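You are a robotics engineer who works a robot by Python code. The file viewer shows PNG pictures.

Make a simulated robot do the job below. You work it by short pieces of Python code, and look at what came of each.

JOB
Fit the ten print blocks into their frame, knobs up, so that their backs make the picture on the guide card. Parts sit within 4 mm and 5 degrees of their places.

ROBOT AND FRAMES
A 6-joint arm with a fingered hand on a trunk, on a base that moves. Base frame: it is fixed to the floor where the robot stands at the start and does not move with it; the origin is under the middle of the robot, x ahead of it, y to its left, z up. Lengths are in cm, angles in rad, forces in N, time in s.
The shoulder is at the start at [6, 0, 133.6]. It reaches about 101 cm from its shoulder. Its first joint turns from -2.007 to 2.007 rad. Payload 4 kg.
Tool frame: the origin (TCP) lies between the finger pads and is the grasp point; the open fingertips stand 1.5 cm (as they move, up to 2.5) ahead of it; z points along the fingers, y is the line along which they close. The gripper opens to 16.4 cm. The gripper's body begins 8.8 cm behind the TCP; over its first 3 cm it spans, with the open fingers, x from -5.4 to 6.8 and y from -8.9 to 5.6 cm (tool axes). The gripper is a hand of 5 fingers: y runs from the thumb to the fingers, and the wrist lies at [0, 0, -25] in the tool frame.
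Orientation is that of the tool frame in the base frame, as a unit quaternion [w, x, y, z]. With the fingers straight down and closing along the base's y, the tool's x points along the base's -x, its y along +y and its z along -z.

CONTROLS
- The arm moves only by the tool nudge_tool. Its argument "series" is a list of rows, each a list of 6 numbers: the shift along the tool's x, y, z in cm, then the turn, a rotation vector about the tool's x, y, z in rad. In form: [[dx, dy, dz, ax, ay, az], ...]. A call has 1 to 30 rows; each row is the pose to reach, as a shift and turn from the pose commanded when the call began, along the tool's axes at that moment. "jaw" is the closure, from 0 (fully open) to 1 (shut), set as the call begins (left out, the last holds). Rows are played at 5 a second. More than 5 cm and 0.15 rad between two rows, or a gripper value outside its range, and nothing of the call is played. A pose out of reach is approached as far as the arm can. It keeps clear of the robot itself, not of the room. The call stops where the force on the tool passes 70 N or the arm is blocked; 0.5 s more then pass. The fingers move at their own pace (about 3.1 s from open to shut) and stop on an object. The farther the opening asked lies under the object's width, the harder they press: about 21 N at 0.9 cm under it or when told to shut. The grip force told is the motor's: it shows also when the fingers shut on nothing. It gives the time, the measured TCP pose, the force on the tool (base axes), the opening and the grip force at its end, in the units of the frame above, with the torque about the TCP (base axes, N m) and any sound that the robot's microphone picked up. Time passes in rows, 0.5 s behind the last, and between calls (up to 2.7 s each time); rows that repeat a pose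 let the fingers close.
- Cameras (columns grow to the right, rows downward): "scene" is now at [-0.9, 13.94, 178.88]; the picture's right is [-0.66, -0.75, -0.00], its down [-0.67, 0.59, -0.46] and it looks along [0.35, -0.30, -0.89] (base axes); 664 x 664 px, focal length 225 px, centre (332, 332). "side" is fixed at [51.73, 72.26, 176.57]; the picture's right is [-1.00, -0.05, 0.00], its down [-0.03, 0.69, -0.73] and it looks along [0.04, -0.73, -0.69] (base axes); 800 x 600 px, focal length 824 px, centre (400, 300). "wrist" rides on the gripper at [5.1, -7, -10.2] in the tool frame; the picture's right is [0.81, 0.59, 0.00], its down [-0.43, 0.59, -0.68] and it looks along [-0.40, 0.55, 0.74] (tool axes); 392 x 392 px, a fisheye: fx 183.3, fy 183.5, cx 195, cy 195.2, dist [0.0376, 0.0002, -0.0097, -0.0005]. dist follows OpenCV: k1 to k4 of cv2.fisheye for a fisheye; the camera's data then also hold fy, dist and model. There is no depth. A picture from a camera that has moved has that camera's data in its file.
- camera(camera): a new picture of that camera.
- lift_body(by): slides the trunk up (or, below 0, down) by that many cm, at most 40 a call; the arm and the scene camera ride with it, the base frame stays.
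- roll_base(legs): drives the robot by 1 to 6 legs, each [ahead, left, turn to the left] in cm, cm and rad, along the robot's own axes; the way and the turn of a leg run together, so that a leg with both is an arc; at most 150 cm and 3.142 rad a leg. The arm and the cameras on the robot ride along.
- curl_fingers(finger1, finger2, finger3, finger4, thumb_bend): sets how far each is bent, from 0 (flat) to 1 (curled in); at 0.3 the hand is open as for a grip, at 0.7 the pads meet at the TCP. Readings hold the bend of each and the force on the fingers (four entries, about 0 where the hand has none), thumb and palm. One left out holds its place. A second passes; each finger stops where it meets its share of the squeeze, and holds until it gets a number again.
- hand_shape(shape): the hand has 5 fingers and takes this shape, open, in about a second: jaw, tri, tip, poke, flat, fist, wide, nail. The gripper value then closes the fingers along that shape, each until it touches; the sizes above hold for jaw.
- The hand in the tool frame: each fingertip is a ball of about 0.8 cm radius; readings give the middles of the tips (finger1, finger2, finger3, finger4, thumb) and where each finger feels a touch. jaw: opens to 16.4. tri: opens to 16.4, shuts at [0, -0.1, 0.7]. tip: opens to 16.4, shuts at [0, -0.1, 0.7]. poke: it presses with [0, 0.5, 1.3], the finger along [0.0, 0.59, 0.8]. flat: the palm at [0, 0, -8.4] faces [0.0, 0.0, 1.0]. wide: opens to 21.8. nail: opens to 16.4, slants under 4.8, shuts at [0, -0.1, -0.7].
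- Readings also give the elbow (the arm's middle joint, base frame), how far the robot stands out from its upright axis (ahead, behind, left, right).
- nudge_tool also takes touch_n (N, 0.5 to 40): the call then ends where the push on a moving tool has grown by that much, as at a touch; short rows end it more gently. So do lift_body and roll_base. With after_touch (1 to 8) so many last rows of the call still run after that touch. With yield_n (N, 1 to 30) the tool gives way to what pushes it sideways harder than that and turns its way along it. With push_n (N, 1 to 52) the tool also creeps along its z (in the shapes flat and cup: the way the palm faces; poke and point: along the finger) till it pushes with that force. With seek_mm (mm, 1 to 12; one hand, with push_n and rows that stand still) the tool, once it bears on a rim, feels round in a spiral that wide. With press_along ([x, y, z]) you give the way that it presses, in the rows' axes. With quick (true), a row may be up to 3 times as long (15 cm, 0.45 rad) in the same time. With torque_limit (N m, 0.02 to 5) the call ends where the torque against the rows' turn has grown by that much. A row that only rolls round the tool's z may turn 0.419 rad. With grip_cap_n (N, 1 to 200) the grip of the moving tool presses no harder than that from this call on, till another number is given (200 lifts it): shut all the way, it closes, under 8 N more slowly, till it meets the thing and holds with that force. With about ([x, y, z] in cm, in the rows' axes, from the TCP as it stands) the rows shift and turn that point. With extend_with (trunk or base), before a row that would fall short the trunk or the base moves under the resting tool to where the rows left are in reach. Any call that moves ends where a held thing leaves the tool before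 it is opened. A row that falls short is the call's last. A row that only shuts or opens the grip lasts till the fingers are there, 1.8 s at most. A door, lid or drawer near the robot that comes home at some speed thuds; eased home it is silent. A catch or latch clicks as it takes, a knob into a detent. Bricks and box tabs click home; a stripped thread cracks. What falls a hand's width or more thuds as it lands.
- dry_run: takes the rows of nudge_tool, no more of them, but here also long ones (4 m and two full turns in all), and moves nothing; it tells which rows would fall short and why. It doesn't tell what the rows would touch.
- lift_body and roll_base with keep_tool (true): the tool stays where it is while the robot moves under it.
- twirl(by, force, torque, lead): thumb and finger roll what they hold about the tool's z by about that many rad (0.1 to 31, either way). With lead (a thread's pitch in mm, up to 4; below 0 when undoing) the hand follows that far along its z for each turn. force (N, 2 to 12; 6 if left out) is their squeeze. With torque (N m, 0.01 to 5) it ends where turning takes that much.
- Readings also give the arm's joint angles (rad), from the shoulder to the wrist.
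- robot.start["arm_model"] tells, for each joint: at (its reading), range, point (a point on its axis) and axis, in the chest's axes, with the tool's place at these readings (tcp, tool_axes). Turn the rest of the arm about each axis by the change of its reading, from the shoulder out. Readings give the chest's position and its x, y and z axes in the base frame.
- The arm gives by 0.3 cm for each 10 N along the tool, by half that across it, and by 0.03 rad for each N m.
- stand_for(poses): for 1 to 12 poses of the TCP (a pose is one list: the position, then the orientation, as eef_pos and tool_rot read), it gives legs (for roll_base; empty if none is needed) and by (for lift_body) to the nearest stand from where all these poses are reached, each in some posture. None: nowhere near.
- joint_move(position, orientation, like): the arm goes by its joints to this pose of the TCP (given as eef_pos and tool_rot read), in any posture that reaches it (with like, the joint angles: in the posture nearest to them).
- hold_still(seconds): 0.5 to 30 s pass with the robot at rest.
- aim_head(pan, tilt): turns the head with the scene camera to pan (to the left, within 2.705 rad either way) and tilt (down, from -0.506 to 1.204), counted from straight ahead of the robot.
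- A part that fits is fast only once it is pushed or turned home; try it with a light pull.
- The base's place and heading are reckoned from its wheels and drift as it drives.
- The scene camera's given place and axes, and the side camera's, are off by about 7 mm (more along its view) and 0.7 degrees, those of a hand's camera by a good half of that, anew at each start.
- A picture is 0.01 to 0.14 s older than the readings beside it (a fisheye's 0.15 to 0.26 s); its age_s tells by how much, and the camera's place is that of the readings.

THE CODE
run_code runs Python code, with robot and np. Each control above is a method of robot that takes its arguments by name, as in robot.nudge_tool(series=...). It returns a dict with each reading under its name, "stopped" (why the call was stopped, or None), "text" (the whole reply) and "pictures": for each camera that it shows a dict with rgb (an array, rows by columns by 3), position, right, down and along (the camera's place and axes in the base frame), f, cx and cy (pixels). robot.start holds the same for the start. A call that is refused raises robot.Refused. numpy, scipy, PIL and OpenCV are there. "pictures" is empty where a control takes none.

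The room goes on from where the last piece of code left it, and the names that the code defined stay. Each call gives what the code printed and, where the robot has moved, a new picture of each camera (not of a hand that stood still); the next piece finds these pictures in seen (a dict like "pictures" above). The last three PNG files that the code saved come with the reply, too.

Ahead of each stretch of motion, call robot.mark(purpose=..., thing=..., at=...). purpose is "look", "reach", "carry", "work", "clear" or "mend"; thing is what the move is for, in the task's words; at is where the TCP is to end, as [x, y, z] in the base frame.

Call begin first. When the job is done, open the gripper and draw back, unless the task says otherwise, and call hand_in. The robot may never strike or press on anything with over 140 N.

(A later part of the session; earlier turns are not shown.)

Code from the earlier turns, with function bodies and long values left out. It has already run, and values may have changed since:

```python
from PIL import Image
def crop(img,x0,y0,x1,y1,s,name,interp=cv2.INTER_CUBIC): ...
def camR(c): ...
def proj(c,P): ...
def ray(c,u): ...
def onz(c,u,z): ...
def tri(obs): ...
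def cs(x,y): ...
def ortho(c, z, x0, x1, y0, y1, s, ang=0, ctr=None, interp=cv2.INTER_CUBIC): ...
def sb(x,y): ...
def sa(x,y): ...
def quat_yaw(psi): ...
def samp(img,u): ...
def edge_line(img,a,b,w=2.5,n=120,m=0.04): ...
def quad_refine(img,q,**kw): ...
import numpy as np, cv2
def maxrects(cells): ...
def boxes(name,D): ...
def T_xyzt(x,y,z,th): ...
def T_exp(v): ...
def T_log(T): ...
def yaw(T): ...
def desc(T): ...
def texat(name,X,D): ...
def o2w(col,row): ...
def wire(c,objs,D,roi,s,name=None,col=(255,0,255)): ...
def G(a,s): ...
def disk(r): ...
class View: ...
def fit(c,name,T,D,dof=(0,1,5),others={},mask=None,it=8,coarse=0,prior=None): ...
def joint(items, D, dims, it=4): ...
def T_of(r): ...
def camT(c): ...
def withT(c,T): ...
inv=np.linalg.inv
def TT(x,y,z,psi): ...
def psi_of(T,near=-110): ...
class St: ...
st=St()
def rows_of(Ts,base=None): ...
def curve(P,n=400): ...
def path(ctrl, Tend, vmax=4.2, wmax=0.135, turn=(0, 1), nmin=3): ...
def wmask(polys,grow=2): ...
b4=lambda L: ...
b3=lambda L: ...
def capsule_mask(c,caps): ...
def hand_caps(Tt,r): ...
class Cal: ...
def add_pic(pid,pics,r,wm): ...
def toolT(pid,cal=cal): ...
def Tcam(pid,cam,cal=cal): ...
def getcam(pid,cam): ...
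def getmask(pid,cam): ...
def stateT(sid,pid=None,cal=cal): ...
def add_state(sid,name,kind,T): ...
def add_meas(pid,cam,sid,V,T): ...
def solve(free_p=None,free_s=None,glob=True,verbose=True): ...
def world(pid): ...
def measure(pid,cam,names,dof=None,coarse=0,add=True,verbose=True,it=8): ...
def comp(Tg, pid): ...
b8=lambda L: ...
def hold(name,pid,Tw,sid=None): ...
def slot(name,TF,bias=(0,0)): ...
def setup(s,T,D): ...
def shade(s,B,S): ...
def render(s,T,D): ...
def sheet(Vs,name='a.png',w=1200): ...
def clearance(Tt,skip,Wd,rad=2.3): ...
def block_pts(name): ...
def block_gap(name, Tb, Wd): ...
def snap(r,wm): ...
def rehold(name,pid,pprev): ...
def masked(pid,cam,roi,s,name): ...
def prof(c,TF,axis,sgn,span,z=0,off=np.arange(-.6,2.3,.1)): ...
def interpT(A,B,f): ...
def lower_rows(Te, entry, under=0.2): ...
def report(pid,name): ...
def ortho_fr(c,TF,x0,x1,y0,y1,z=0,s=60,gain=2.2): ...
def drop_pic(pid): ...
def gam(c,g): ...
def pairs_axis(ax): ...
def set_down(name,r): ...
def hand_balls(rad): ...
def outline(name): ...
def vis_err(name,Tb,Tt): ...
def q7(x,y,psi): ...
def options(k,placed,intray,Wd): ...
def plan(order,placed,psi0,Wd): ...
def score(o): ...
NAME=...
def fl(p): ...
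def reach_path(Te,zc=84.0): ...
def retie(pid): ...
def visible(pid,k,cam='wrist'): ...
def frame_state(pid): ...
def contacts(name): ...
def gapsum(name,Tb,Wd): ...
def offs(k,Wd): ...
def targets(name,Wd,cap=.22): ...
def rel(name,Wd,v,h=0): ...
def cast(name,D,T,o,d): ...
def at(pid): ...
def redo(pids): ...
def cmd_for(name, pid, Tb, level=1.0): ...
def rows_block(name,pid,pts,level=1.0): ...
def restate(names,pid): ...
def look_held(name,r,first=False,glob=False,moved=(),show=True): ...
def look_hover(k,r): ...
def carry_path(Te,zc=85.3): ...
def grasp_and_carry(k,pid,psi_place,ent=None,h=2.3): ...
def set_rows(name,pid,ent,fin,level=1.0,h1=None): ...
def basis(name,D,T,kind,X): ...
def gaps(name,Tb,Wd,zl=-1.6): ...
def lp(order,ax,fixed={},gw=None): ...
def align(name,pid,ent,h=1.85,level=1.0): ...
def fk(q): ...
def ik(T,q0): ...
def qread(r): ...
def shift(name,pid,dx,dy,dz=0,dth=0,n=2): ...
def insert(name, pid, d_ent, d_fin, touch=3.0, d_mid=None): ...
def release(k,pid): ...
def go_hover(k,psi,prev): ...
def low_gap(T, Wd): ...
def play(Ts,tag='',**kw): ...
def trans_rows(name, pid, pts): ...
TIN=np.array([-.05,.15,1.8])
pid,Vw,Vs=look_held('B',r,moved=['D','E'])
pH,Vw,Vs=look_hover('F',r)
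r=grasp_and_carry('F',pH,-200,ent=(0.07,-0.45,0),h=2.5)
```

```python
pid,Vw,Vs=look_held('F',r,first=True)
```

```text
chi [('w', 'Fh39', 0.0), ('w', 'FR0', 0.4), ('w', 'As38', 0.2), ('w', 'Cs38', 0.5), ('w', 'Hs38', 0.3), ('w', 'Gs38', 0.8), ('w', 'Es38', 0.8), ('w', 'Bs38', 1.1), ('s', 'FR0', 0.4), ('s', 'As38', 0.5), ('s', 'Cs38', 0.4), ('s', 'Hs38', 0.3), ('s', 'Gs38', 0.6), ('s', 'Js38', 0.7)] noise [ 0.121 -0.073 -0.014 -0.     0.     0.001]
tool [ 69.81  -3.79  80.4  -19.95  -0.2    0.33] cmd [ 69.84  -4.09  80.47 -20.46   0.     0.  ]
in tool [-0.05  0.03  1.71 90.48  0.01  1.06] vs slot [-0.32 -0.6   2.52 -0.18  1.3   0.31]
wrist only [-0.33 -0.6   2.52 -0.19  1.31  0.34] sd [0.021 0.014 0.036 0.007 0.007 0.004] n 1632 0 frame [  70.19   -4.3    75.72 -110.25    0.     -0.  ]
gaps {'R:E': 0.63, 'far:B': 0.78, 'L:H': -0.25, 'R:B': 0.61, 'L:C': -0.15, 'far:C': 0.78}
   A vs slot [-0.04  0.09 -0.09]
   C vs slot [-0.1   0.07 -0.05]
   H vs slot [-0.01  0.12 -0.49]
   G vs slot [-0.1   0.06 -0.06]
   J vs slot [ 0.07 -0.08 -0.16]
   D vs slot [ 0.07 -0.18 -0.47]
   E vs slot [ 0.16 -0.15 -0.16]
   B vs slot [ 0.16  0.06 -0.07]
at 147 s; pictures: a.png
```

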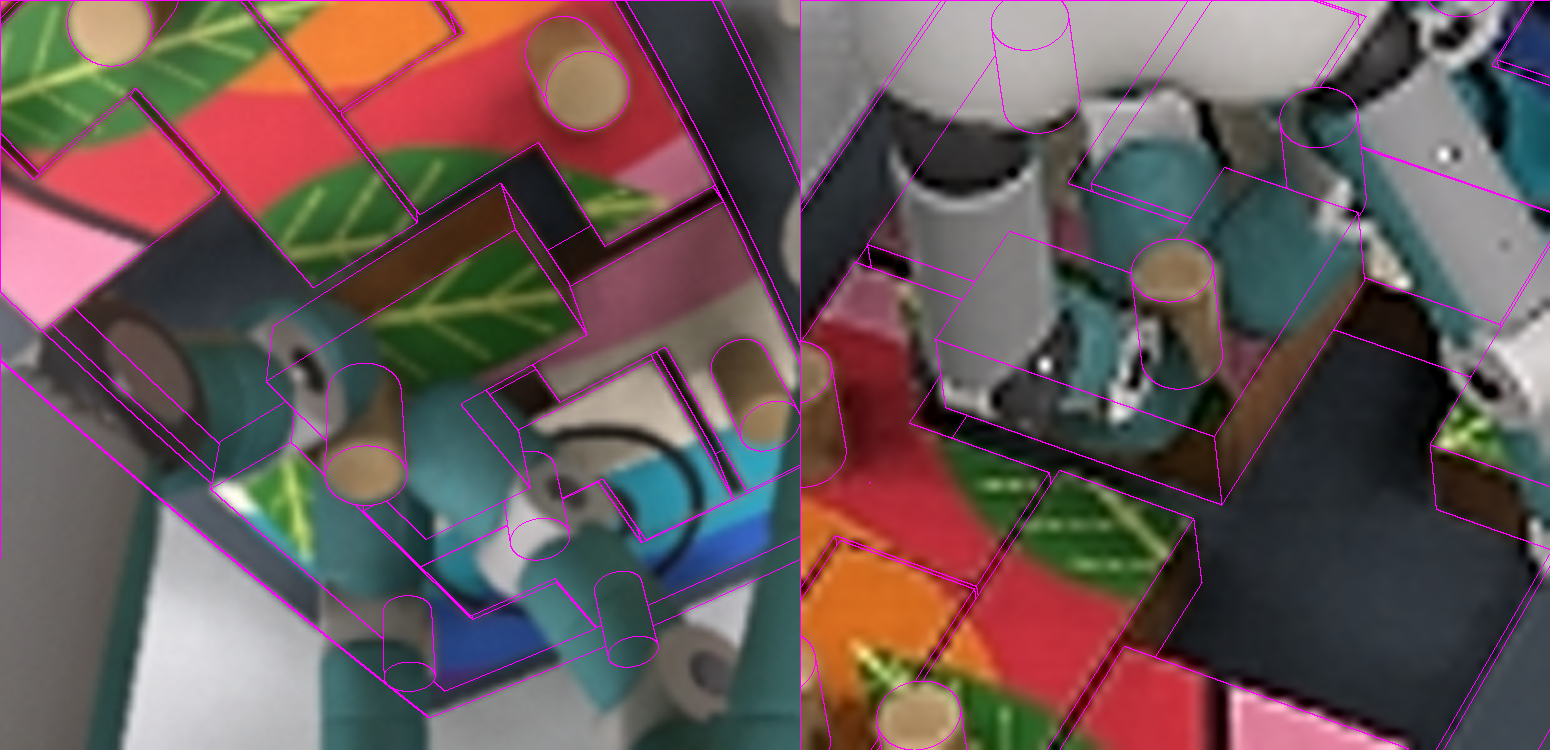

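```python
r=play(trans_rows('F',pid,[(-0.1,-0.5,2.3),(0.06,-0.42,2.05),(0.11,-0.38,1.87)]),'alignF')
```

```text
alignF t 147.7 stop None pos [69.93, -4.46, 79.88] err [0.04 0.15 0.06] [0.13 0.09 0.65] F [-0.8, -0.1, -0.9] w 0.92 gf 11.8
at 148 s; pictures: scene, wrist, side
```

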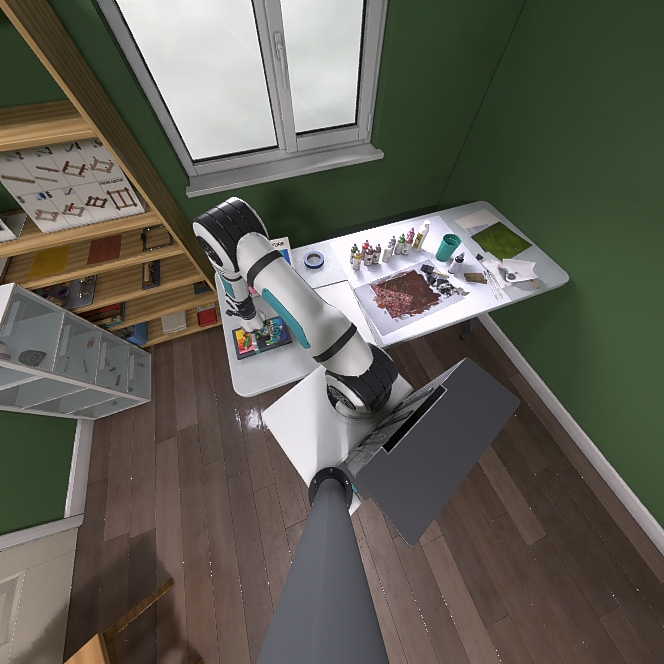

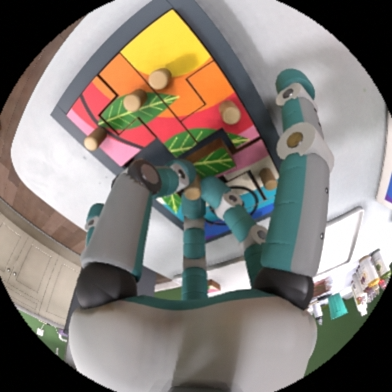

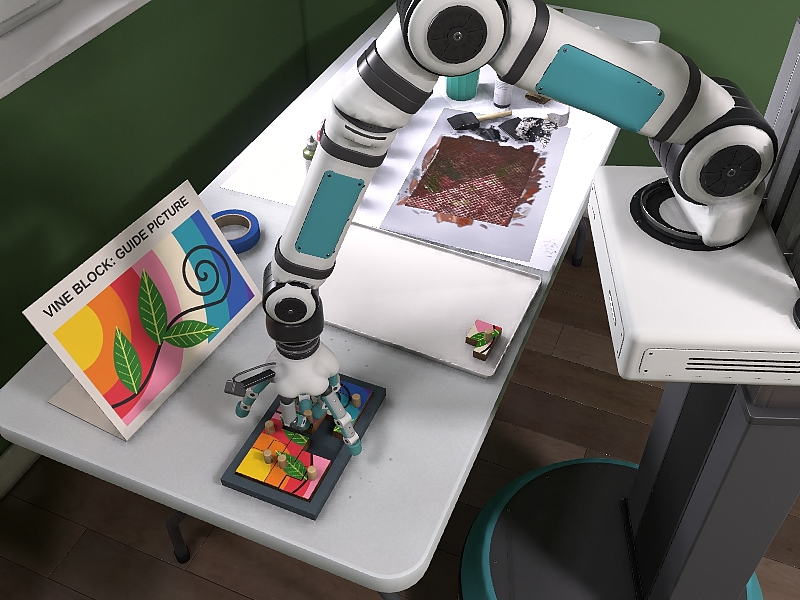

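```python
pid,Vw,Vs=look_held('F',r)
```

```text
chi [('w', 'Fh40', 0.2), ('w', 'FR0', 0.8), ('w', 'As38', 0.4), ('w', 'Cs38', 0.9), ('w', 'Hs38', 0.5), ('w', 'Gs38', 1.0), ('w', 'Js38', 1.0), ('w', 'Es38', 0.6), ('w', 'Bs38', 0.9), ('s', 'FR0', 0.4), ('s', 'As38', 0.4), ('s', 'Cs38', 0.4), ('s', 'Hs38', 0.4), ('s', 'Gs38', 0.6), ('s', 'Js38', 0.7), ('s', 'Fh40', 0.5)] noise [-0.065 -0.084  0.125  0.002  0.003  0.001]
tool [ 69.86  -4.4   79.89 -19.94  -0.12   0.3 ] cmd [ 69.89  -4.61  79.82 -20.46   0.     0.  ]
in tool [-0.09  0.02  1.75 91.51 -0.13  1.53] vs slot [ 0.23 -0.36  1.97 -1.21  1.78  0.09]
wrist only [ 0.24 -0.37  2.01 -1.25  1.79  0.17] sd [0.02  0.012 0.031 0.007 0.007 0.004] n 1616 278 frame [  70.19   -4.3    75.72 -110.25    0.     -0.  ]
gaps {'R:E': 0.07, 'far:B': 0.56, 'L:H': 0.28, 'R:B': 0.01, 'L:C': 0.41, 'far:C': 0.51}
   A vs slot [-0.04  0.09 -0.09]
   C vs slot [-0.1   0.07 -0.05]
   H vs slot [-0.01  0.12 -0.49]
   G vs slot [-0.1   0.06 -0.06]
   J vs slot [ 0.07 -0.08 -0.16]
   D vs slot [ 0.07 -0.18 -0.47]
   E vs slot [ 0.16 -0.15 -0.16]
   B vs slot [ 0.16  0.06 -0.07]
at 148 s; pictures: a.png
```

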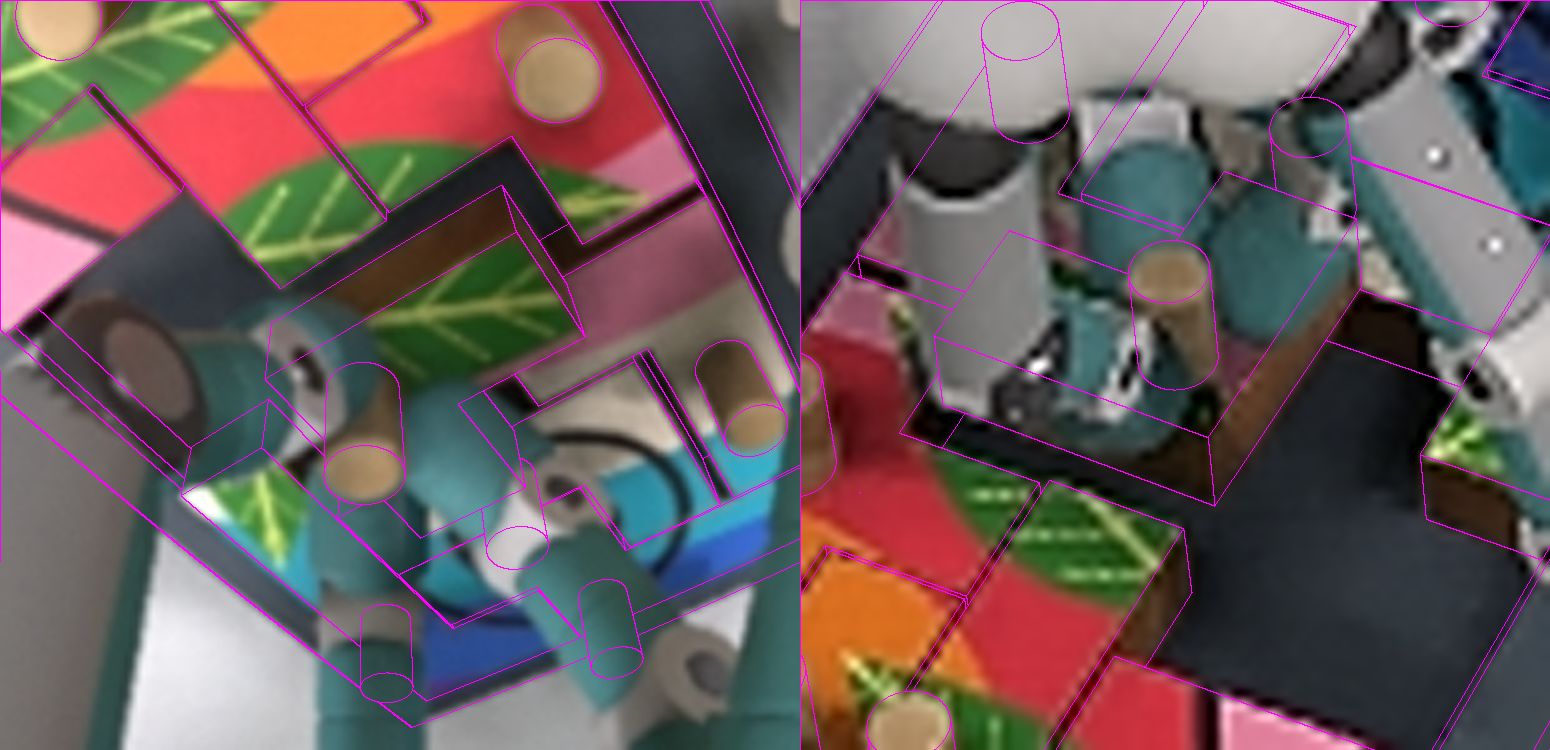

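```python
ims=[]
for p in (39,40):
    c=getcam(p,'wrist'); ims.append(cv2.resize(np.clip(c['rgb'][125:215,165:255]*1.8,0,255).astype(np.uint8),None,fx=9,fy=9,interpolation=cv2.INTER_CUBIC))
g=[cv2.cvtColor(i,cv2.COLOR_RGB2GRAY) for i in ims]
ov=np.stack([g[0],g[1],g[1]],-1)
Image.fromarray(np.concatenate([ims[0],ims[1]],1)).save('a.png'); Image.fromarray(ov).save('b.png')
Wd=world(pid)
for h in (1.9,1,0):
    T=toolT(pid).copy(); T[:3,3]+=Wd['FR'][:3,:3]@[-.15,.4,h-1.97]; print(h,clearance(T,'F',{k:v for k,v in Wd.items()},1.3))
print(r['finger forces'],r['fingertips'],r['touch'])
```

```text
1.9 (2.34, 'E', 6)
1 (1.89, 'E', 7)
0 (1.48, 'E', 7)
[0.0, 6.1, 6.6, 0.1, 10.4, 0.0] [[9.22, -2.99, 0.36], [0.72, 0.86, 0.71], [-0.82, 1.03, 0.61], [-8.9, -2.92, 0.48], [0.03, -1.26, 0.55]] [None, [0.31, 0.56, 0.71], [-0.47, 0.44, 0.57], None, [-0.14, -0.71, 0.59]]
at 148 s; pictures: a.png, b.png
```

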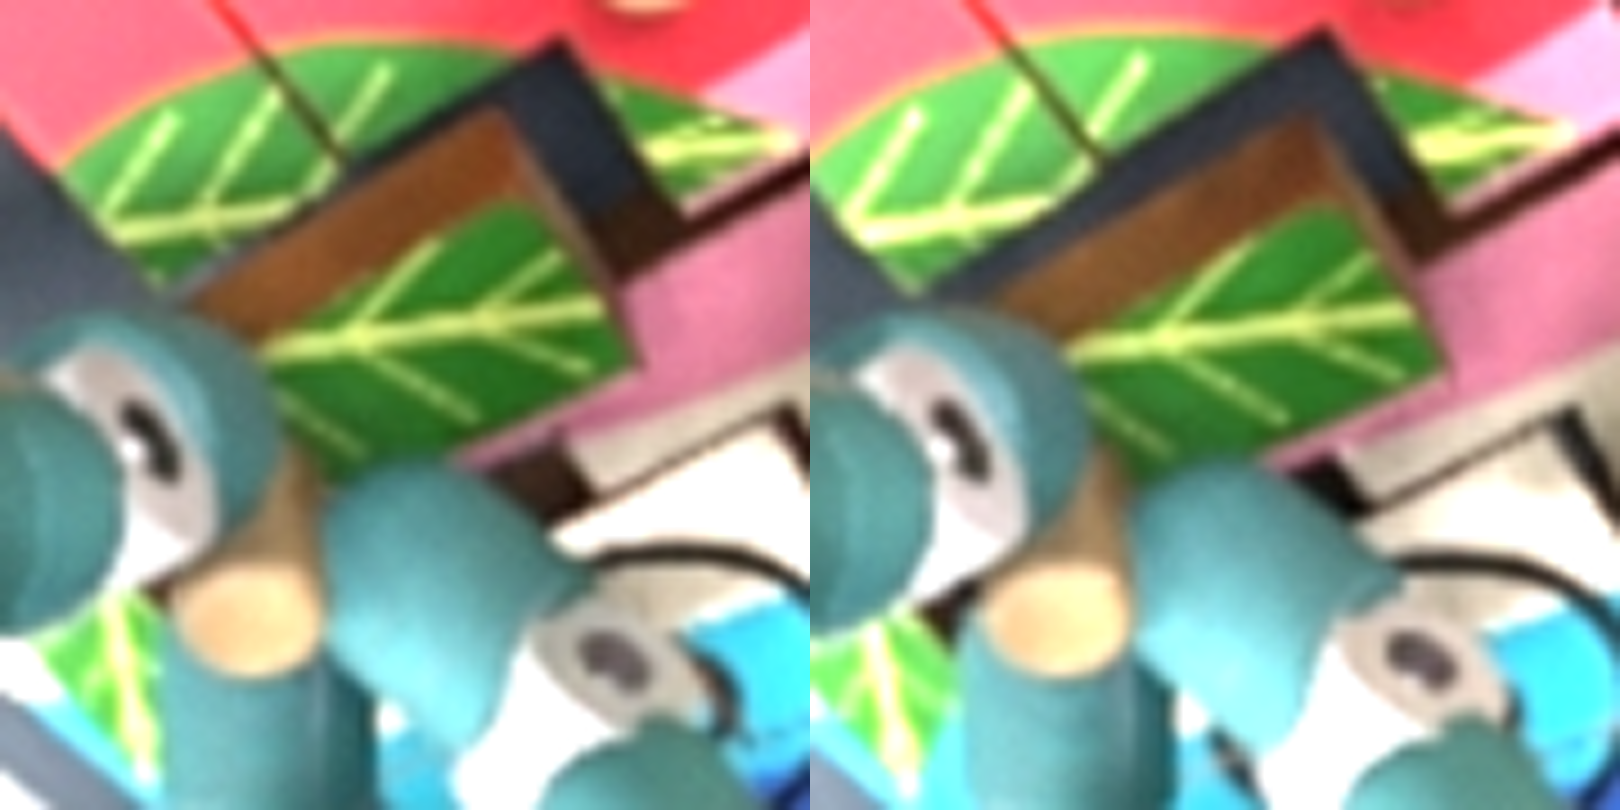

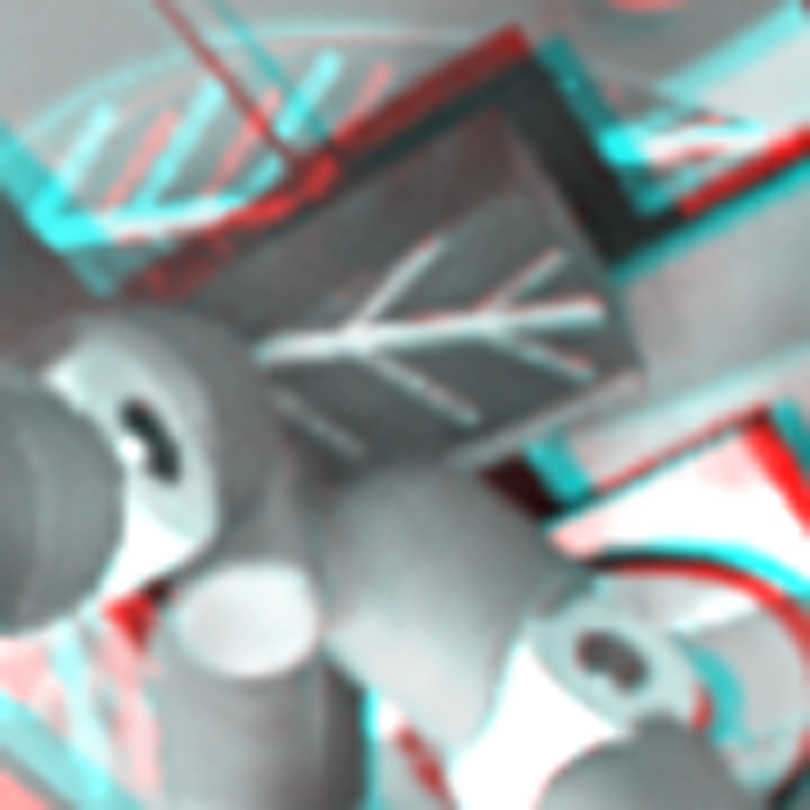

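```python
Ts=rows_block('F',pid,[(0.1,-0.36,0.01,1.9),(0.06,-0.36,0.005,1.75),(0.06,-0.36,0.005,1.6),(0.06,-0.36,0.005,1.42),(0.07,-0.34,0.005,1.15),(0.08,-0.28,0.005,.8),(0.1,-0.12,0.005,.5),(0.12,0.1,0.005,.3),(0.12,0.24,0.005,.2),(0.12,0.25,0.005,.1),(0.12,0.22,0.005,.02)],level=0.0)
for T in Ts: print(desc(T))
print(desc(st.cmd))
```

```text
[ 69.93  -4.54  79.75 -18.68   0.     0.  ]
[ 69.94  -4.5   79.6  -18.96   0.     0.  ]
[ 69.94  -4.5   79.45 -18.96   0.     0.  ]
[ 69.94  -4.5   79.27 -18.96   0.     0.  ]
[ 69.95  -4.52  79.   -18.96   0.     0.  ]
[ 70.01  -4.55  78.65 -18.96   0.     0.  ]
[ 70.15  -4.62  78.35 -18.96   0.     0.  ]
[ 70.35  -4.72  78.15 -18.96   0.     0.  ]
[ 70.48  -4.77  78.05 -18.96   0.     0.  ]
[ 70.49  -4.77  77.95 -18.96   0.     0.  ]
[ 70.46  -4.76  77.87 -18.96   0.     0.  ]
[ 69.89  -4.61  79.82 -20.46   0.     0.  ]
at 148 s; pictures: none, as the robot has not moved
```

```python
robot.mark(purpose='carry',thing=NAME['F'],at=fl(Ts[-1][:3,3]))
r=play(Ts,'insertF',touch_n=3.5)
print(r['stopped'],r['force'],r['ft_torque'],r['eef_pos'],r['finger forces'])
```

```text
insertF t 150.7 stop stopped in row 11: the force on the tool changed by as much as was asked; the commanded pose now lies on the row's line, as far along as the tool got pos [70.36, -4.7, 77.93] err [0. 0. 0.] [0. 0. 0.] F [-1.2, 0.2, 0.5] w 0.93 gf 12.3
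stopped in row 11: the force on the tool changed by as much as was asked; the commanded pose now lies on the row's line, as far along as the tool got [-1.2, 0.2, 0.5] [0.0, -0.01, -0.01] [70.36, -4.7, 77.93] [0.1, 6.5, 7.6, 0.1, 10.5, 0.1]
at 151 s; pictures: scene, wrist, side
```

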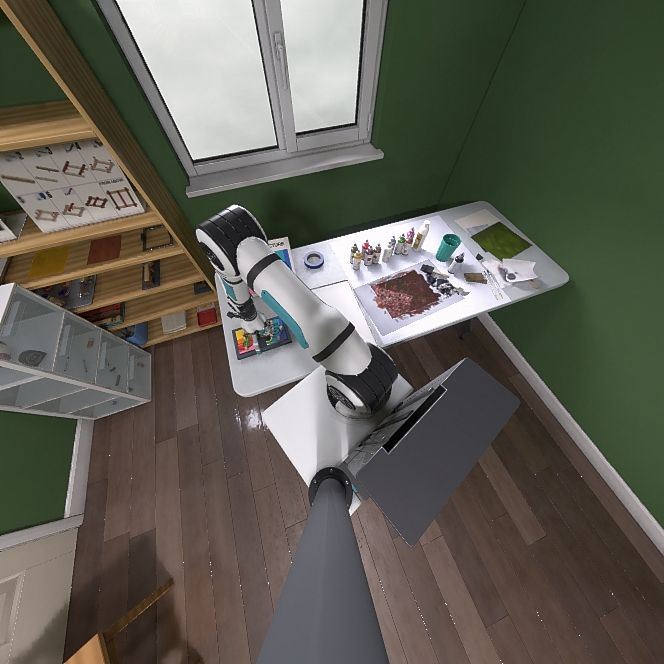

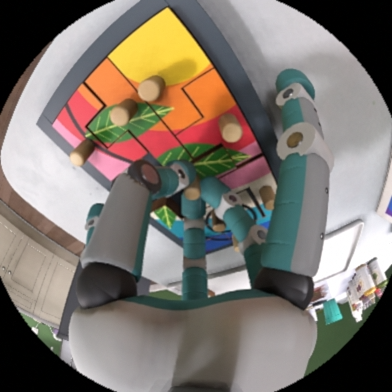

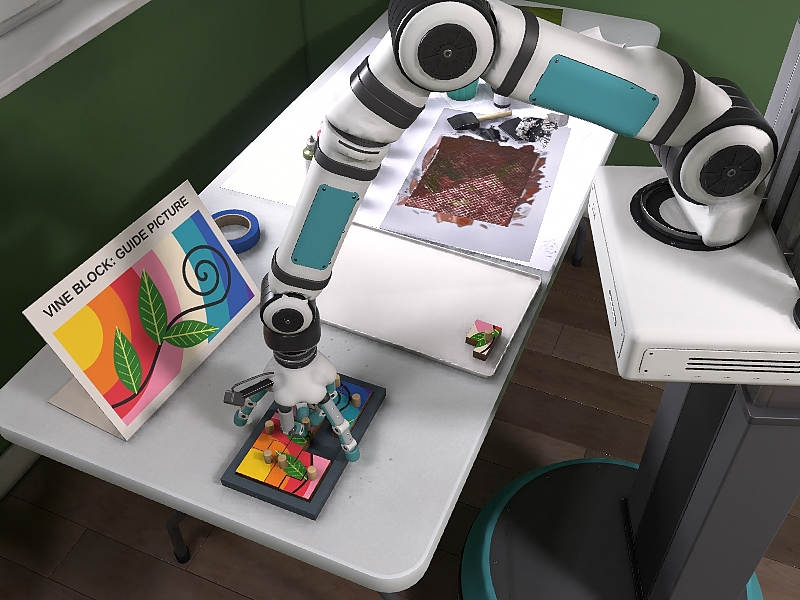

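```python
pid,Vw,Vs=look_held('F',r,moved=['C','H','B','E'])
```

```text
chi [('w', 'Fh41', 0.5), ('w', 'FR0', 0.4), ('w', 'As38', 0.2), ('w', 'Cs41', 0.4), ('w', 'Hs41', 0.1), ('w', 'Gs38', 0.6), ('w', 'Js38', 1.4), ('w', 'Bs41', 0.6), ('s', 'FR0', 0.4), ('s', 'As38', 0.4), ('s', 'Cs41', 0.6), ('s', 'Hs41', 0.4), ('s', 'Gs38', 0.7), ('s', 'Js38', 0.6), ('s', 'Ds38', 0.6), ('s', 'Fh41', 0.9)] noise [ 0.017 -0.035 -0.002  0.     0.001  0.001]
tool [ 70.39  -4.5   77.91 -18.41  -0.21   0.16] cmd [ 70.36  -4.7   77.93 -18.3   -0.09   0.13]
in tool [-0.11  0.07  1.8  92.12 -0.07 -0.34] vs slot [ 0.19  0.14 -0.06 -0.28 -0.26  0.18]
wrist only [ 0.21  0.13 -0.09 -0.06 -0.38 -0.13] sd [0.021 0.013 0.035 0.009 0.007 0.006] n 1333 234 frame [  70.19   -4.3    75.72 -110.25    0.     -0.  ]
gaps {'R:E': 0.07, 'far:B': 0.06, 'L:H': 0.3, 'R:B': 0.03, 'L:C': 0.4, 'far:C': 0.03}
   A vs slot [-0.04  0.09 -0.09]
   C vs slot [-0.1   0.08 -0.03]
   H vs slot [-0.01  0.12 -0.45]
   G vs slot [-0.1   0.06 -0.06]
   J vs slot [ 0.07 -0.08 -0.16]
   D vs slot [ 0.07 -0.18 -0.47]
   E vs slot [ 0.16 -0.15 -0.16]
   B vs slot [ 0.16  0.08 -0.37]
at 151 s; pictures: a.png
```

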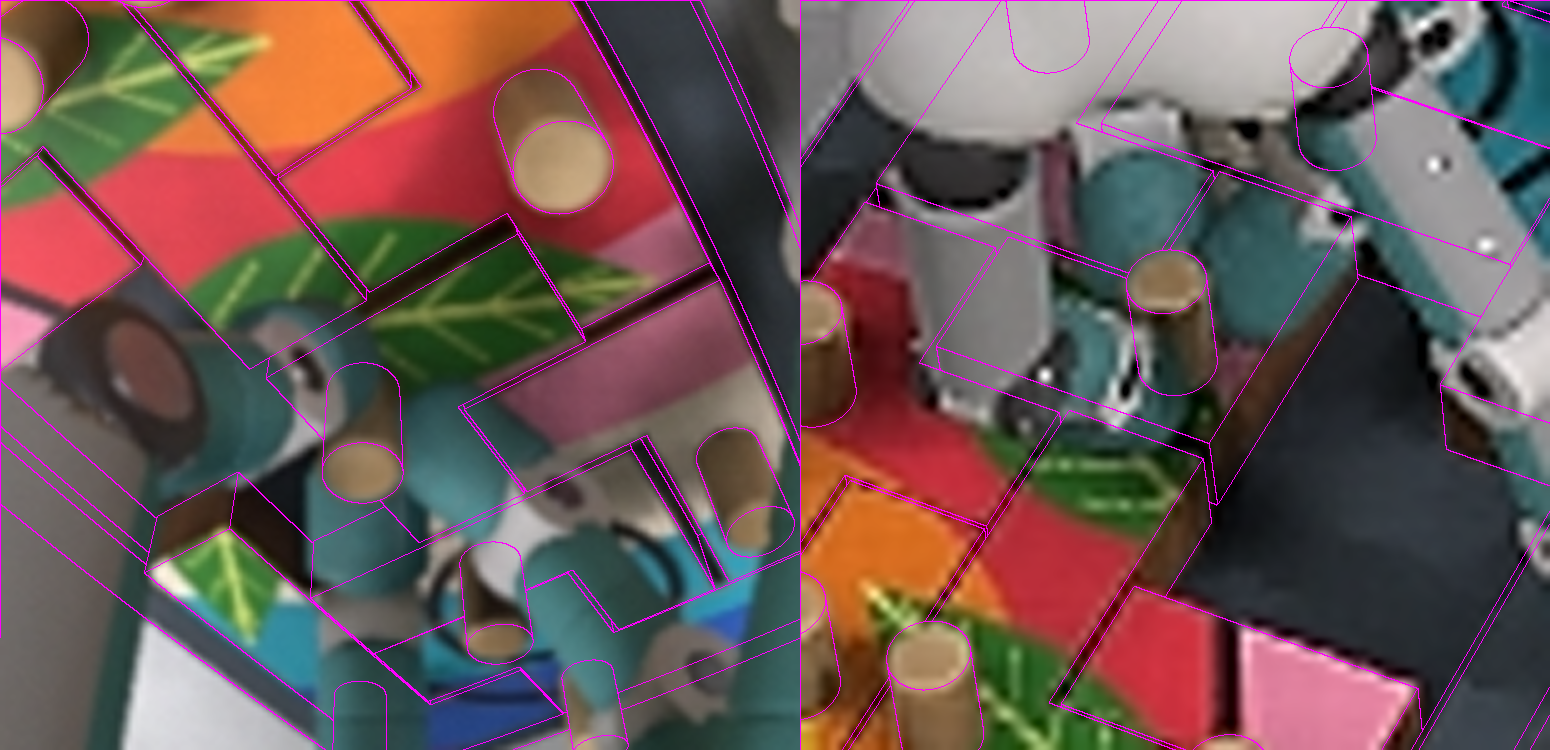

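```python
release('F',pid); st.off_tray=np.array([.05,.15,.05]); r=go_hover('I',-200,'F')
```

```text
openF t 152.2 stop None pos [70.4, -4.69, 77.95] err [0.04 0.01 0.02] [0. 0. 0.] F [-0.1, 0.2, 0.4] w 2.38 gf 0.0
12 rows; least gap (2.04, 'I', 0)
hoverI t 155.7 stop None pos [42.22, -24.91, 81.1] err [-0.05 -0.16  0.08] [ 0.11 -0.02 -0.39] F [-0.4, 0.6, -0.1] w 2.73 gf 0.0
[0.527, 0.757, 0.0, 2.512, -0.016, -0.127, 1.414]
at 156 s; pictures: scene, wrist, side
```

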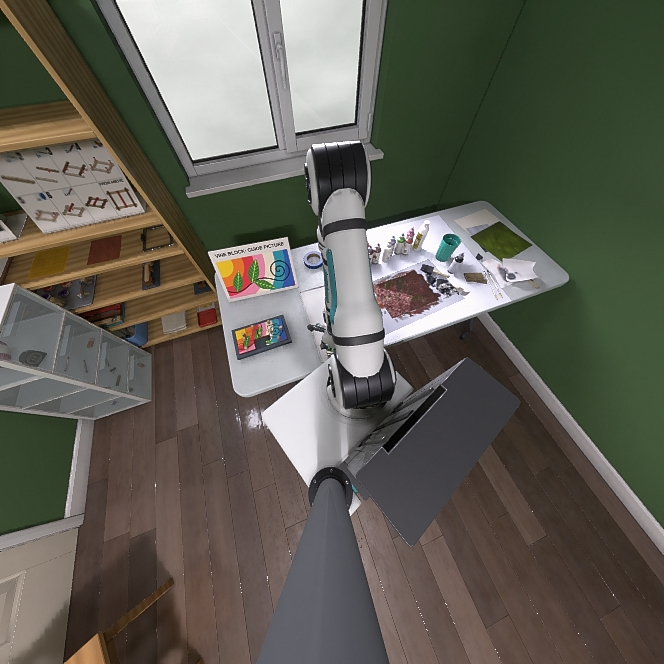

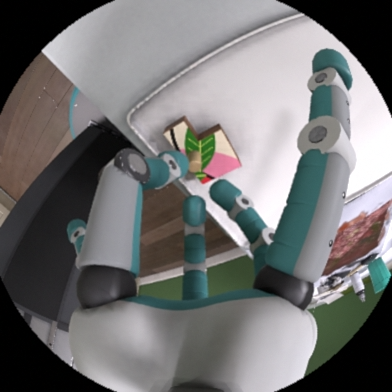

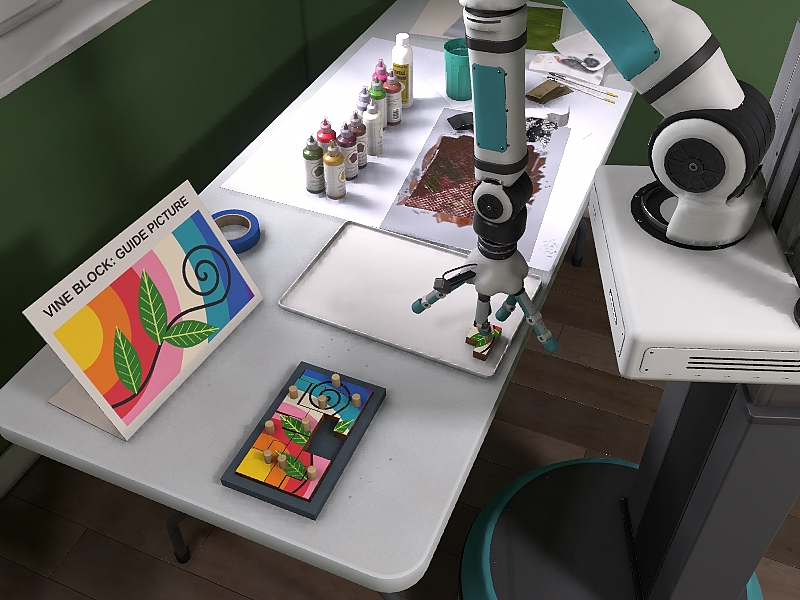

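```python
pH,Vw,Vs=look_hover('I',r); print(targets('I',world(pH)))
Wd=world(pH); e,f,m=targets('I',Wd); print(gapsum('I',rel('I',Wd,e),Wd))
```

```text
42 side FR [  70.17   -4.3    75.72 -110.28    0.      0.  ] d [-0.02  0.    0.  ] -0.02 rms 2.6 n 8933
42 side A [  75.03    1.63   76.17 -110.31    0.      0.  ] d [-0.  0.  0.] 0.04 rms 3.6 n 1714
42 side B [  73.04  -10.64   76.17 -110.24    0.      0.  ] d [-0.01 -0.    0.  ] 0.39 rms 4.2 n 1281
42 side C [  75.63   -3.63   76.17 -110.34    0.      0.  ] d [-0.    0.01  0.  ] -0.06 rms 4.0 n 1327
42 side D [  66.67  -13.31   76.17 -110.73    0.      0.  ] d [ 0. -0.  0.] -0.01 rms 3.3 n 1437
42 side E [  68.32   -8.9    76.17 -110.45    0.      0.  ] d [-0. -0.  0.] -0.04 rms 4.4 n 1348
42 side F [  70.28   -4.49   76.17 -110.35    0.      0.  ] d [0.02 0.03 0.  ] 0.18 rms 3.8 n 1190
42 side G [  68.27    4.19   76.17 -110.28    0.      0.  ] d [-0. -0.  0.] 0.04 rms 3.4 n 1965
42 side H [  72.8     2.42   76.17 -110.71    0.      0.  ] d [ 0.   -0.01  0.  ] -0.01 rms 3.9 n 1904
42 side I [ 42.23 -24.91  75.72  65.39   0.     0.  ] d [ 0.   -0.01  0.  ] 0.14 rms 3.6 n 1083
42 side J [  63.09   -9.42   76.17 -110.42    0.      0.  ] d [-0.    0.01  0.  ] -0.01 rms 3.3 n 1681
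42 wrist I [ 42.32 -24.84  75.72  65.3    0.     0.  ] d [0.1  0.06 0.  ] 0.05 rms 3.2 n 3356
chi [('s', 'FR0', 0.5), ('s', 'I0', 0.6), ('w', 'I0', 0.2), ('s', 'As42', 0.4), ('s', 'Cs42', 0.3), ('s', 'Hs42', 0.4), ('s', 'Gs42', 0.6), ('s', 'Js42', 0.3), ('s', 'Ds42', 0.3), ('s', 'Es42', 0.1), ('s', 'Bs42', 0.1), ('s', 'Fs42', 0.3)] noise [-0.059  0.078 -0.035 -0.    -0.     0.001]
tool [ 42.18 -24.82  80.96 -20.51  -0.22   0.26] cmd [ 42.27 -24.75  81.02 -20.     0.     0.  ] I [ 42.22 -24.9   75.72  65.24   0.     0.  ]
   A vs slot [-0.04  0.08 -0.09]
   C vs slot [-0.1   0.07 -0.06]
   H vs slot [-0.01  0.12 -0.48]
   G vs slot [-0.1   0.06 -0.06]
   J vs slot [ 0.07 -0.08 -0.15]
   D vs slot [ 0.07 -0.19 -0.48]
   E vs slot [ 0.17 -0.15 -0.19]
   B vs slot [ 0.16  0.07 -0.14]
   F vs slot [ 0.15  0.15 -0.09]
(array([-0.00912525,  0.04493374, -0.00105047]), array([ 0.16, -0.07,  0.  ]), array([0.1850597 , 0.12375011]))
{'L:G': 0.19, 'far:H': 0.12, 'far:F': 0.2, 'R:E': 0.27, 'near:J': 0.21, 'near:W': 0.12, 'R:J': 0.19}
at 156 s; pictures: a.png
```

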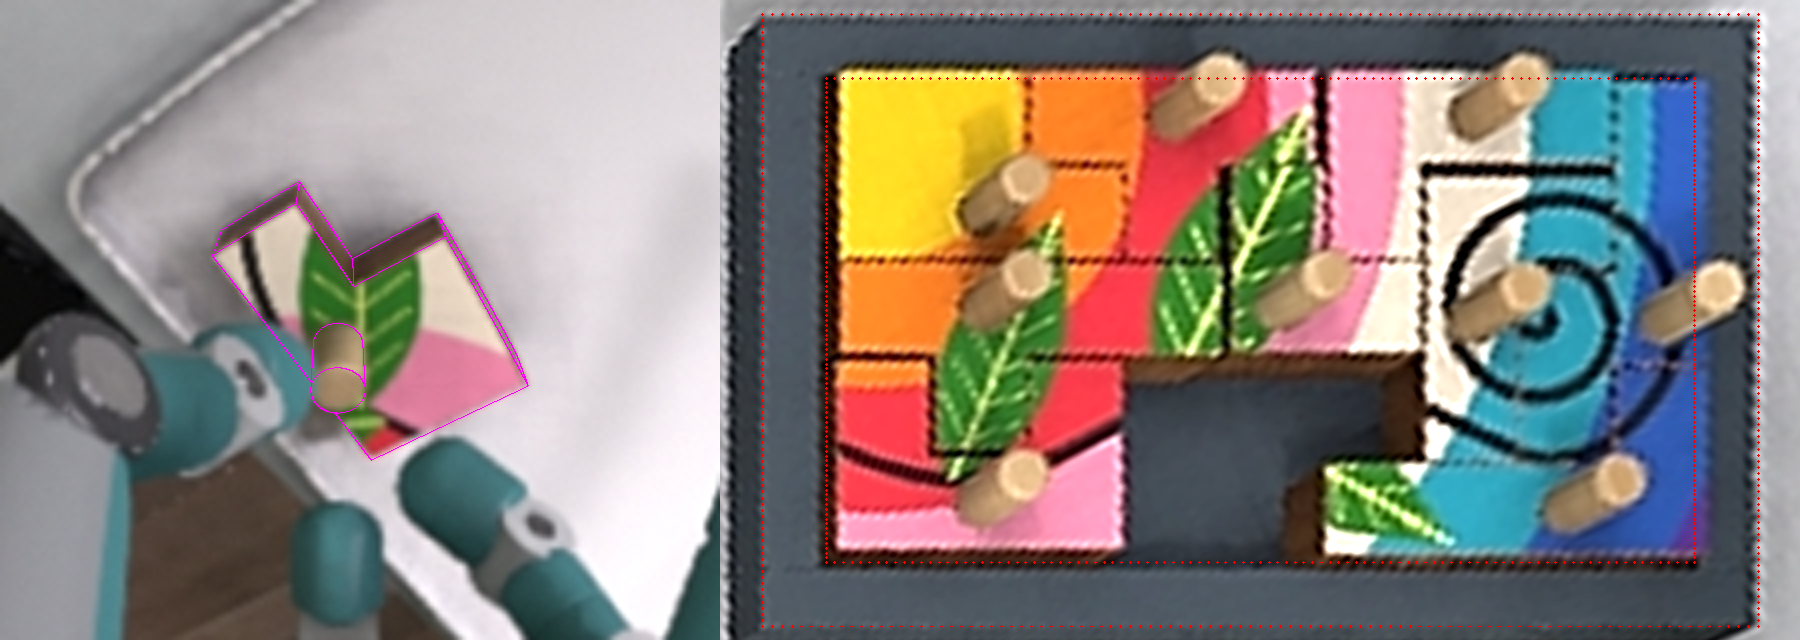

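```python
Wd=world(pH); p=Wd['I'][:3,3]; c0=st.cmd.copy(); Tg=c0.copy(); Tg[2,3]=p[2]+1.95
Tt=toolT(pH).copy(); Tt[:3,3]=Tg[:3,3]; Tin=inv(Tt)@Wd['I']; Tin[:3,3]=TIN
Tp=rel('I',Wd,(0,0,0),2.5)@inv(Tin); pp=psi_of(Tp,-15)-(psi_of(Tt,-200)+200); print(pp, psi_of(st.cmd))
st.cmd=Tg; Tcs=carry_path(TT(*Tp[:3,3],pp)); st.cmd=c0
print(len(Tcs)); d=robot.dry_run(series=rows_of([Tg]+Tcs)[:30]); print(d['text'])
for T in Tcs: print(desc(T))
for h in (2.5,1,0):
    T=TT(*Tp[:3,3],pp); T[2,3]+=h-2.5; print(h,clearance(T,'I',Wd,1.3),clearance(T,'I',Wd,2.0))
```

```text
-15.497145389569539 -200.0
26
would fall short: row 25, 26, 27 (row 25: joint 6 at its end (1 is at the shoulder); short by 0.6 cm and 2.077 rad; another posture of the arm reaches the last pose; with extend_with the robot looks for a place from which the rows are in reach)
fingertips at the last pose, as now bent (base frame): [[56.0, -4.2, 81.6], [67.1, -1.8, 79.9], [69.4, -2.5, 79.9], [77.6, -10.4, 81.5], [67.2, -5.8, 79.9]]
[ 42.28 -24.74  79.54 -20.     0.     0.  ]
[ 42.46 -24.6   82.07 -16.76   0.     0.  ]
[ 42.9  -24.24  83.5   -8.59   0.     0.  ]
[ 43.78 -23.51  84.53  -0.42   0.     0.  ]
[ 44.89 -22.59  85.08   7.75   0.     0.  ]
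[ 46.06 -21.62  85.38  15.92   0.     0.  ]
[ 47.25 -20.63  85.54  24.08   0.     0.  ]
[ 48.44 -19.65  85.64  32.25   0.     0.  ]
[ 49.64 -18.66  85.69  40.42   0.     0.  ]
[ 50.83 -17.67  85.73  48.59   0.     0.  ]
[ 52.02 -16.68  85.75  56.76   0.     0.  ]
[ 53.22 -15.69  85.77  64.92   0.     0.  ]
[ 54.41 -14.7   85.78  73.09   0.     0.  ]
[ 55.61 -13.72  85.78  81.26   0.     0.  ]
[ 56.8  -12.73  85.77  89.43   0.     0.  ]
[ 58.   -11.74  85.76  97.6    0.     0.  ]
[ 59.19 -10.75  85.73 105.77   0.     0.  ]
[ 60.38  -9.76  85.7  113.93   0.     0.  ]
[ 61.58  -8.77  85.65 122.1    0.     0.  ]
[ 62.77  -7.79  85.57 130.27   0.     0.  ]
[ 63.96  -6.8   85.44 138.44   0.     0.  ]
[ 65.14  -5.82  85.22 146.61   0.     0.  ]
[ 66.3   -4.87  84.82 154.78   0.     0.  ]
[ 67.29  -4.05  83.99 162.94   0.     0.  ]
[ 67.83  -3.6   81.72 164.5    0.     0.  ]
[ 67.84  -3.59  80.47 164.5    0.     0.  ]
2.5 (1.44, 'F', 5) (1.52, 'F', 5)
1 (0.79, 'F', 5) (0.9, 'F', 5)
0 (0.79, 'F', 5) (0.9, 'F', 5)
at 156 s; pictures: scene, wrist, side
```

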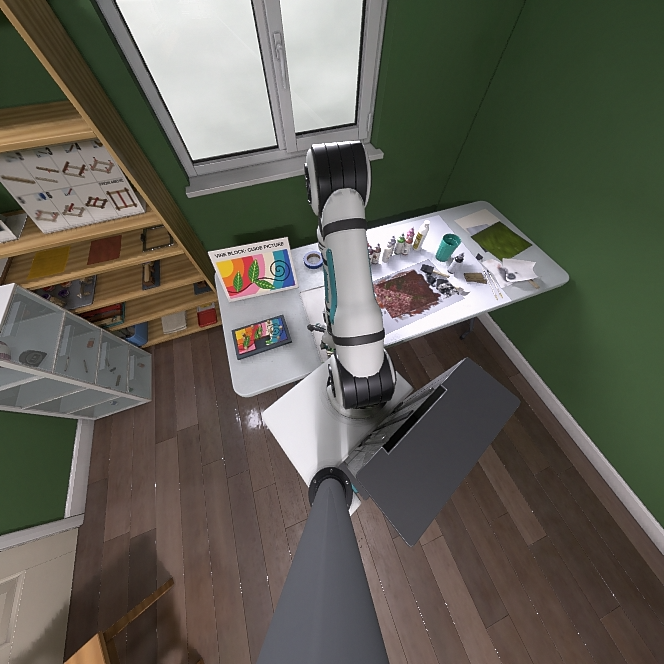

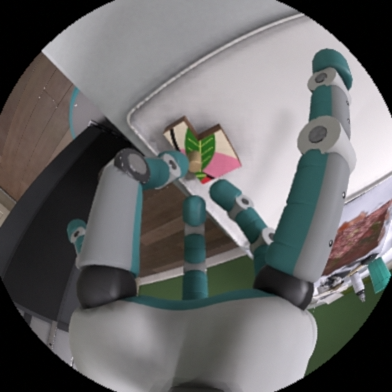

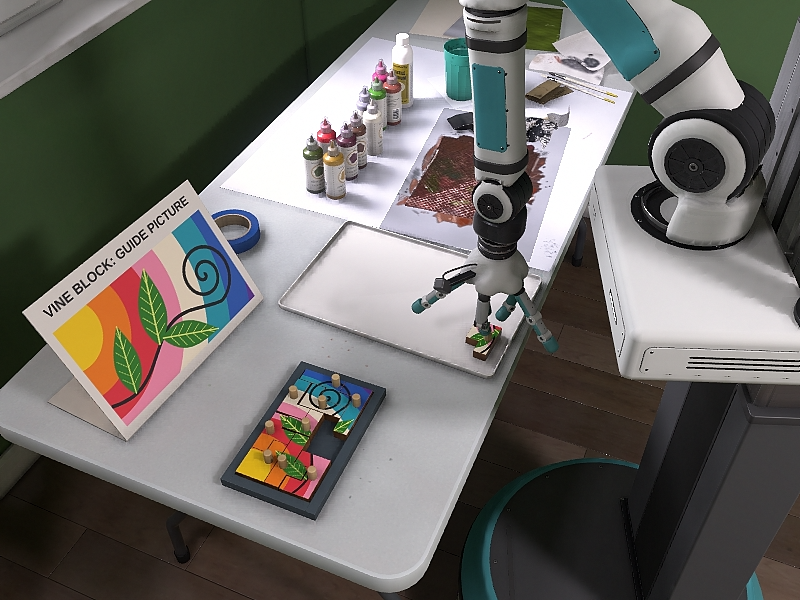

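```python
print(np.array(rows_of([Tg]+Tcs))[-6:])
_rows_of0=rows_of
def rows_of(Ts,*a,**k):
    R=np.array(_rows_of0(Ts,*a,**k),float); prev=np.zeros(3)
    for row in R:
        v=row[3:]; n=np.linalg.norm(v)
        if n>1e-6:
            alt=v*(1-2*np.pi/n)
            if np.linalg.norm(alt-prev)<np.linalg.norm(v-prev): row[3:]=alt
        prev=row[3:].copy()
    return R.round(4).tolist()
print(np.array(rows_of([Tg]+Tcs))[-6:])
d=robot.dry_run(series=rows_of([Tg]+Tcs)); print(d['text'])
```

```text
[[ 14.23892 -24.28695  -4.41631  -0.       -0.       -2.76529]
 [ 15.01512 -25.6109   -4.19828  -0.       -0.       -2.90785]
 [ 15.77204 -26.90196  -3.80059  -0.       -0.       -3.05042]
 [ 16.42325 -28.01271  -2.96566   0.        0.        3.0902 ]
 [ 16.77778 -28.61742  -0.69471   0.        0.        3.063  ]
 [ 16.78704 -28.63321   0.55247   0.        0.        3.063  ]]
[[ 14.2389 -24.287   -4.4163  -0.      -0.      -2.7653]
 [ 15.0151 -25.6109  -4.1983  -0.      -0.      -2.9078]
 [ 15.772  -26.902   -3.8006  -0.      -0.      -3.0504]
 [ 16.4232 -28.0127  -2.9657  -0.      -0.      -3.193 ]
 [ 16.7778 -28.6174  -0.6947  -0.      -0.      -3.2202]
 [ 16.787  -28.6332   0.5525  -0.      -0.      -3.2202]]
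every row is in reach
fingertips at the last pose, as now bent (base frame): [[56.0, -4.2, 81.6], [67.1, -1.8, 79.9], [69.4, -2.5, 79.9], [77.6, -10.4, 81.5], [67.2, -5.8, 79.9]]
at 156 s; pictures: scene, wrist, side
```

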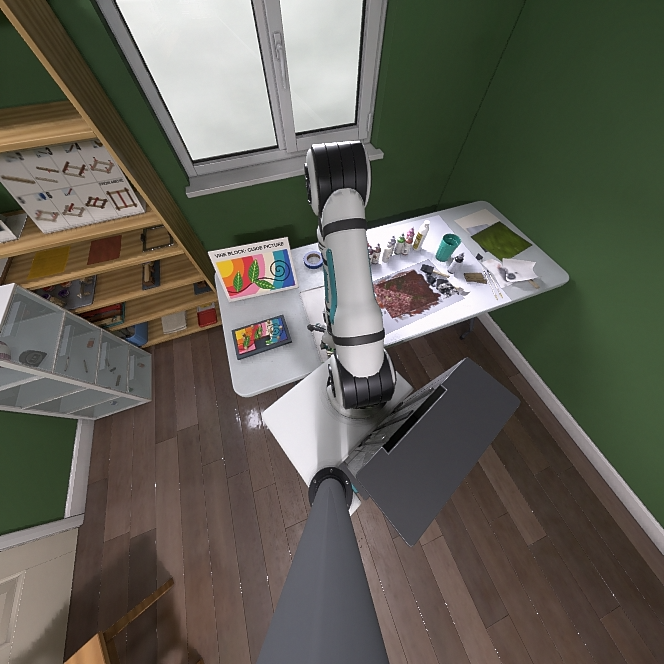

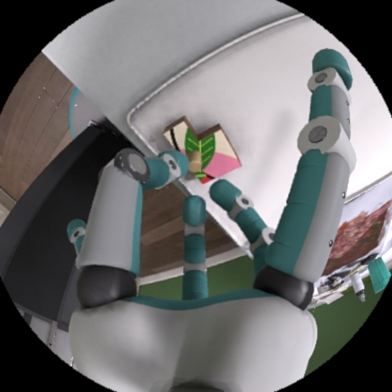

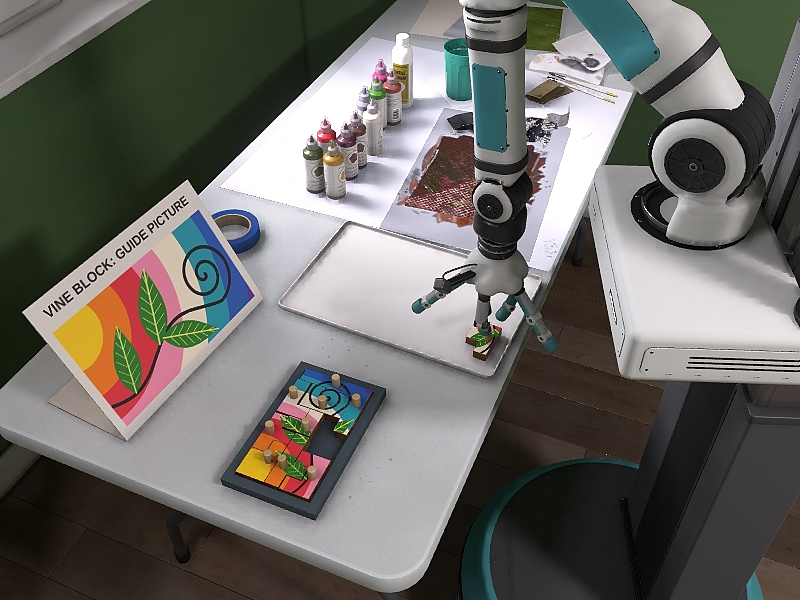

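```python
r=grasp_and_carry('I',pH,-15,ent=(0.05,-0.05,0),h=2.5)
```

```text
shift [ 0.07 -0.02 -3.32] gap (15.85, 'D', 15)
entry [ 0.05 -0.05  0.  ] final [ 0.16 -0.07  0.  ] margins [0.19 0.12]
26 rows, psi -15.5 hand gap (1.46, 'F', 5) block gap (0.88, 'F')
downI t 157.0 stop None pos [42.19, -24.95, 77.81] err [-0.15 -0.18  0.1 ] [ 0.11 -0.02 -0.39] F [-0.8, 1.5, -0.5] w 2.73 gf 0.0
closeI t 158.3 stop None pos [42.16, -24.95, 77.81] err [-0.18 -0.18  0.1 ] [ 0.11 -0.02 -0.39] F [0.2, 0.9, -0.2] w 1.09 gf 8.2
[0.0, 3.7, 4.8, 0.1, 6.4, 0.0] [[11.06, -3.6, -0.81], [0.81, 0.96, 0.57], [-0.67, 0.9, 0.72], [-11.09, -3.65, -0.83], [-0.11, -1.28, 0.61]]
carryI t 164.9 stop None pos [67.74, -3.92, 80.52] err [-0.04 -0.3   0.05] [ 0.14  0.21 -0.02] F [0.2, -0.4, 0.0] w 1.04 gf 12.2
[0.0, 5.6, 6.6, 0.1, 9.9, 0.0]
at 165 s; pictures: scene, wrist, side
```

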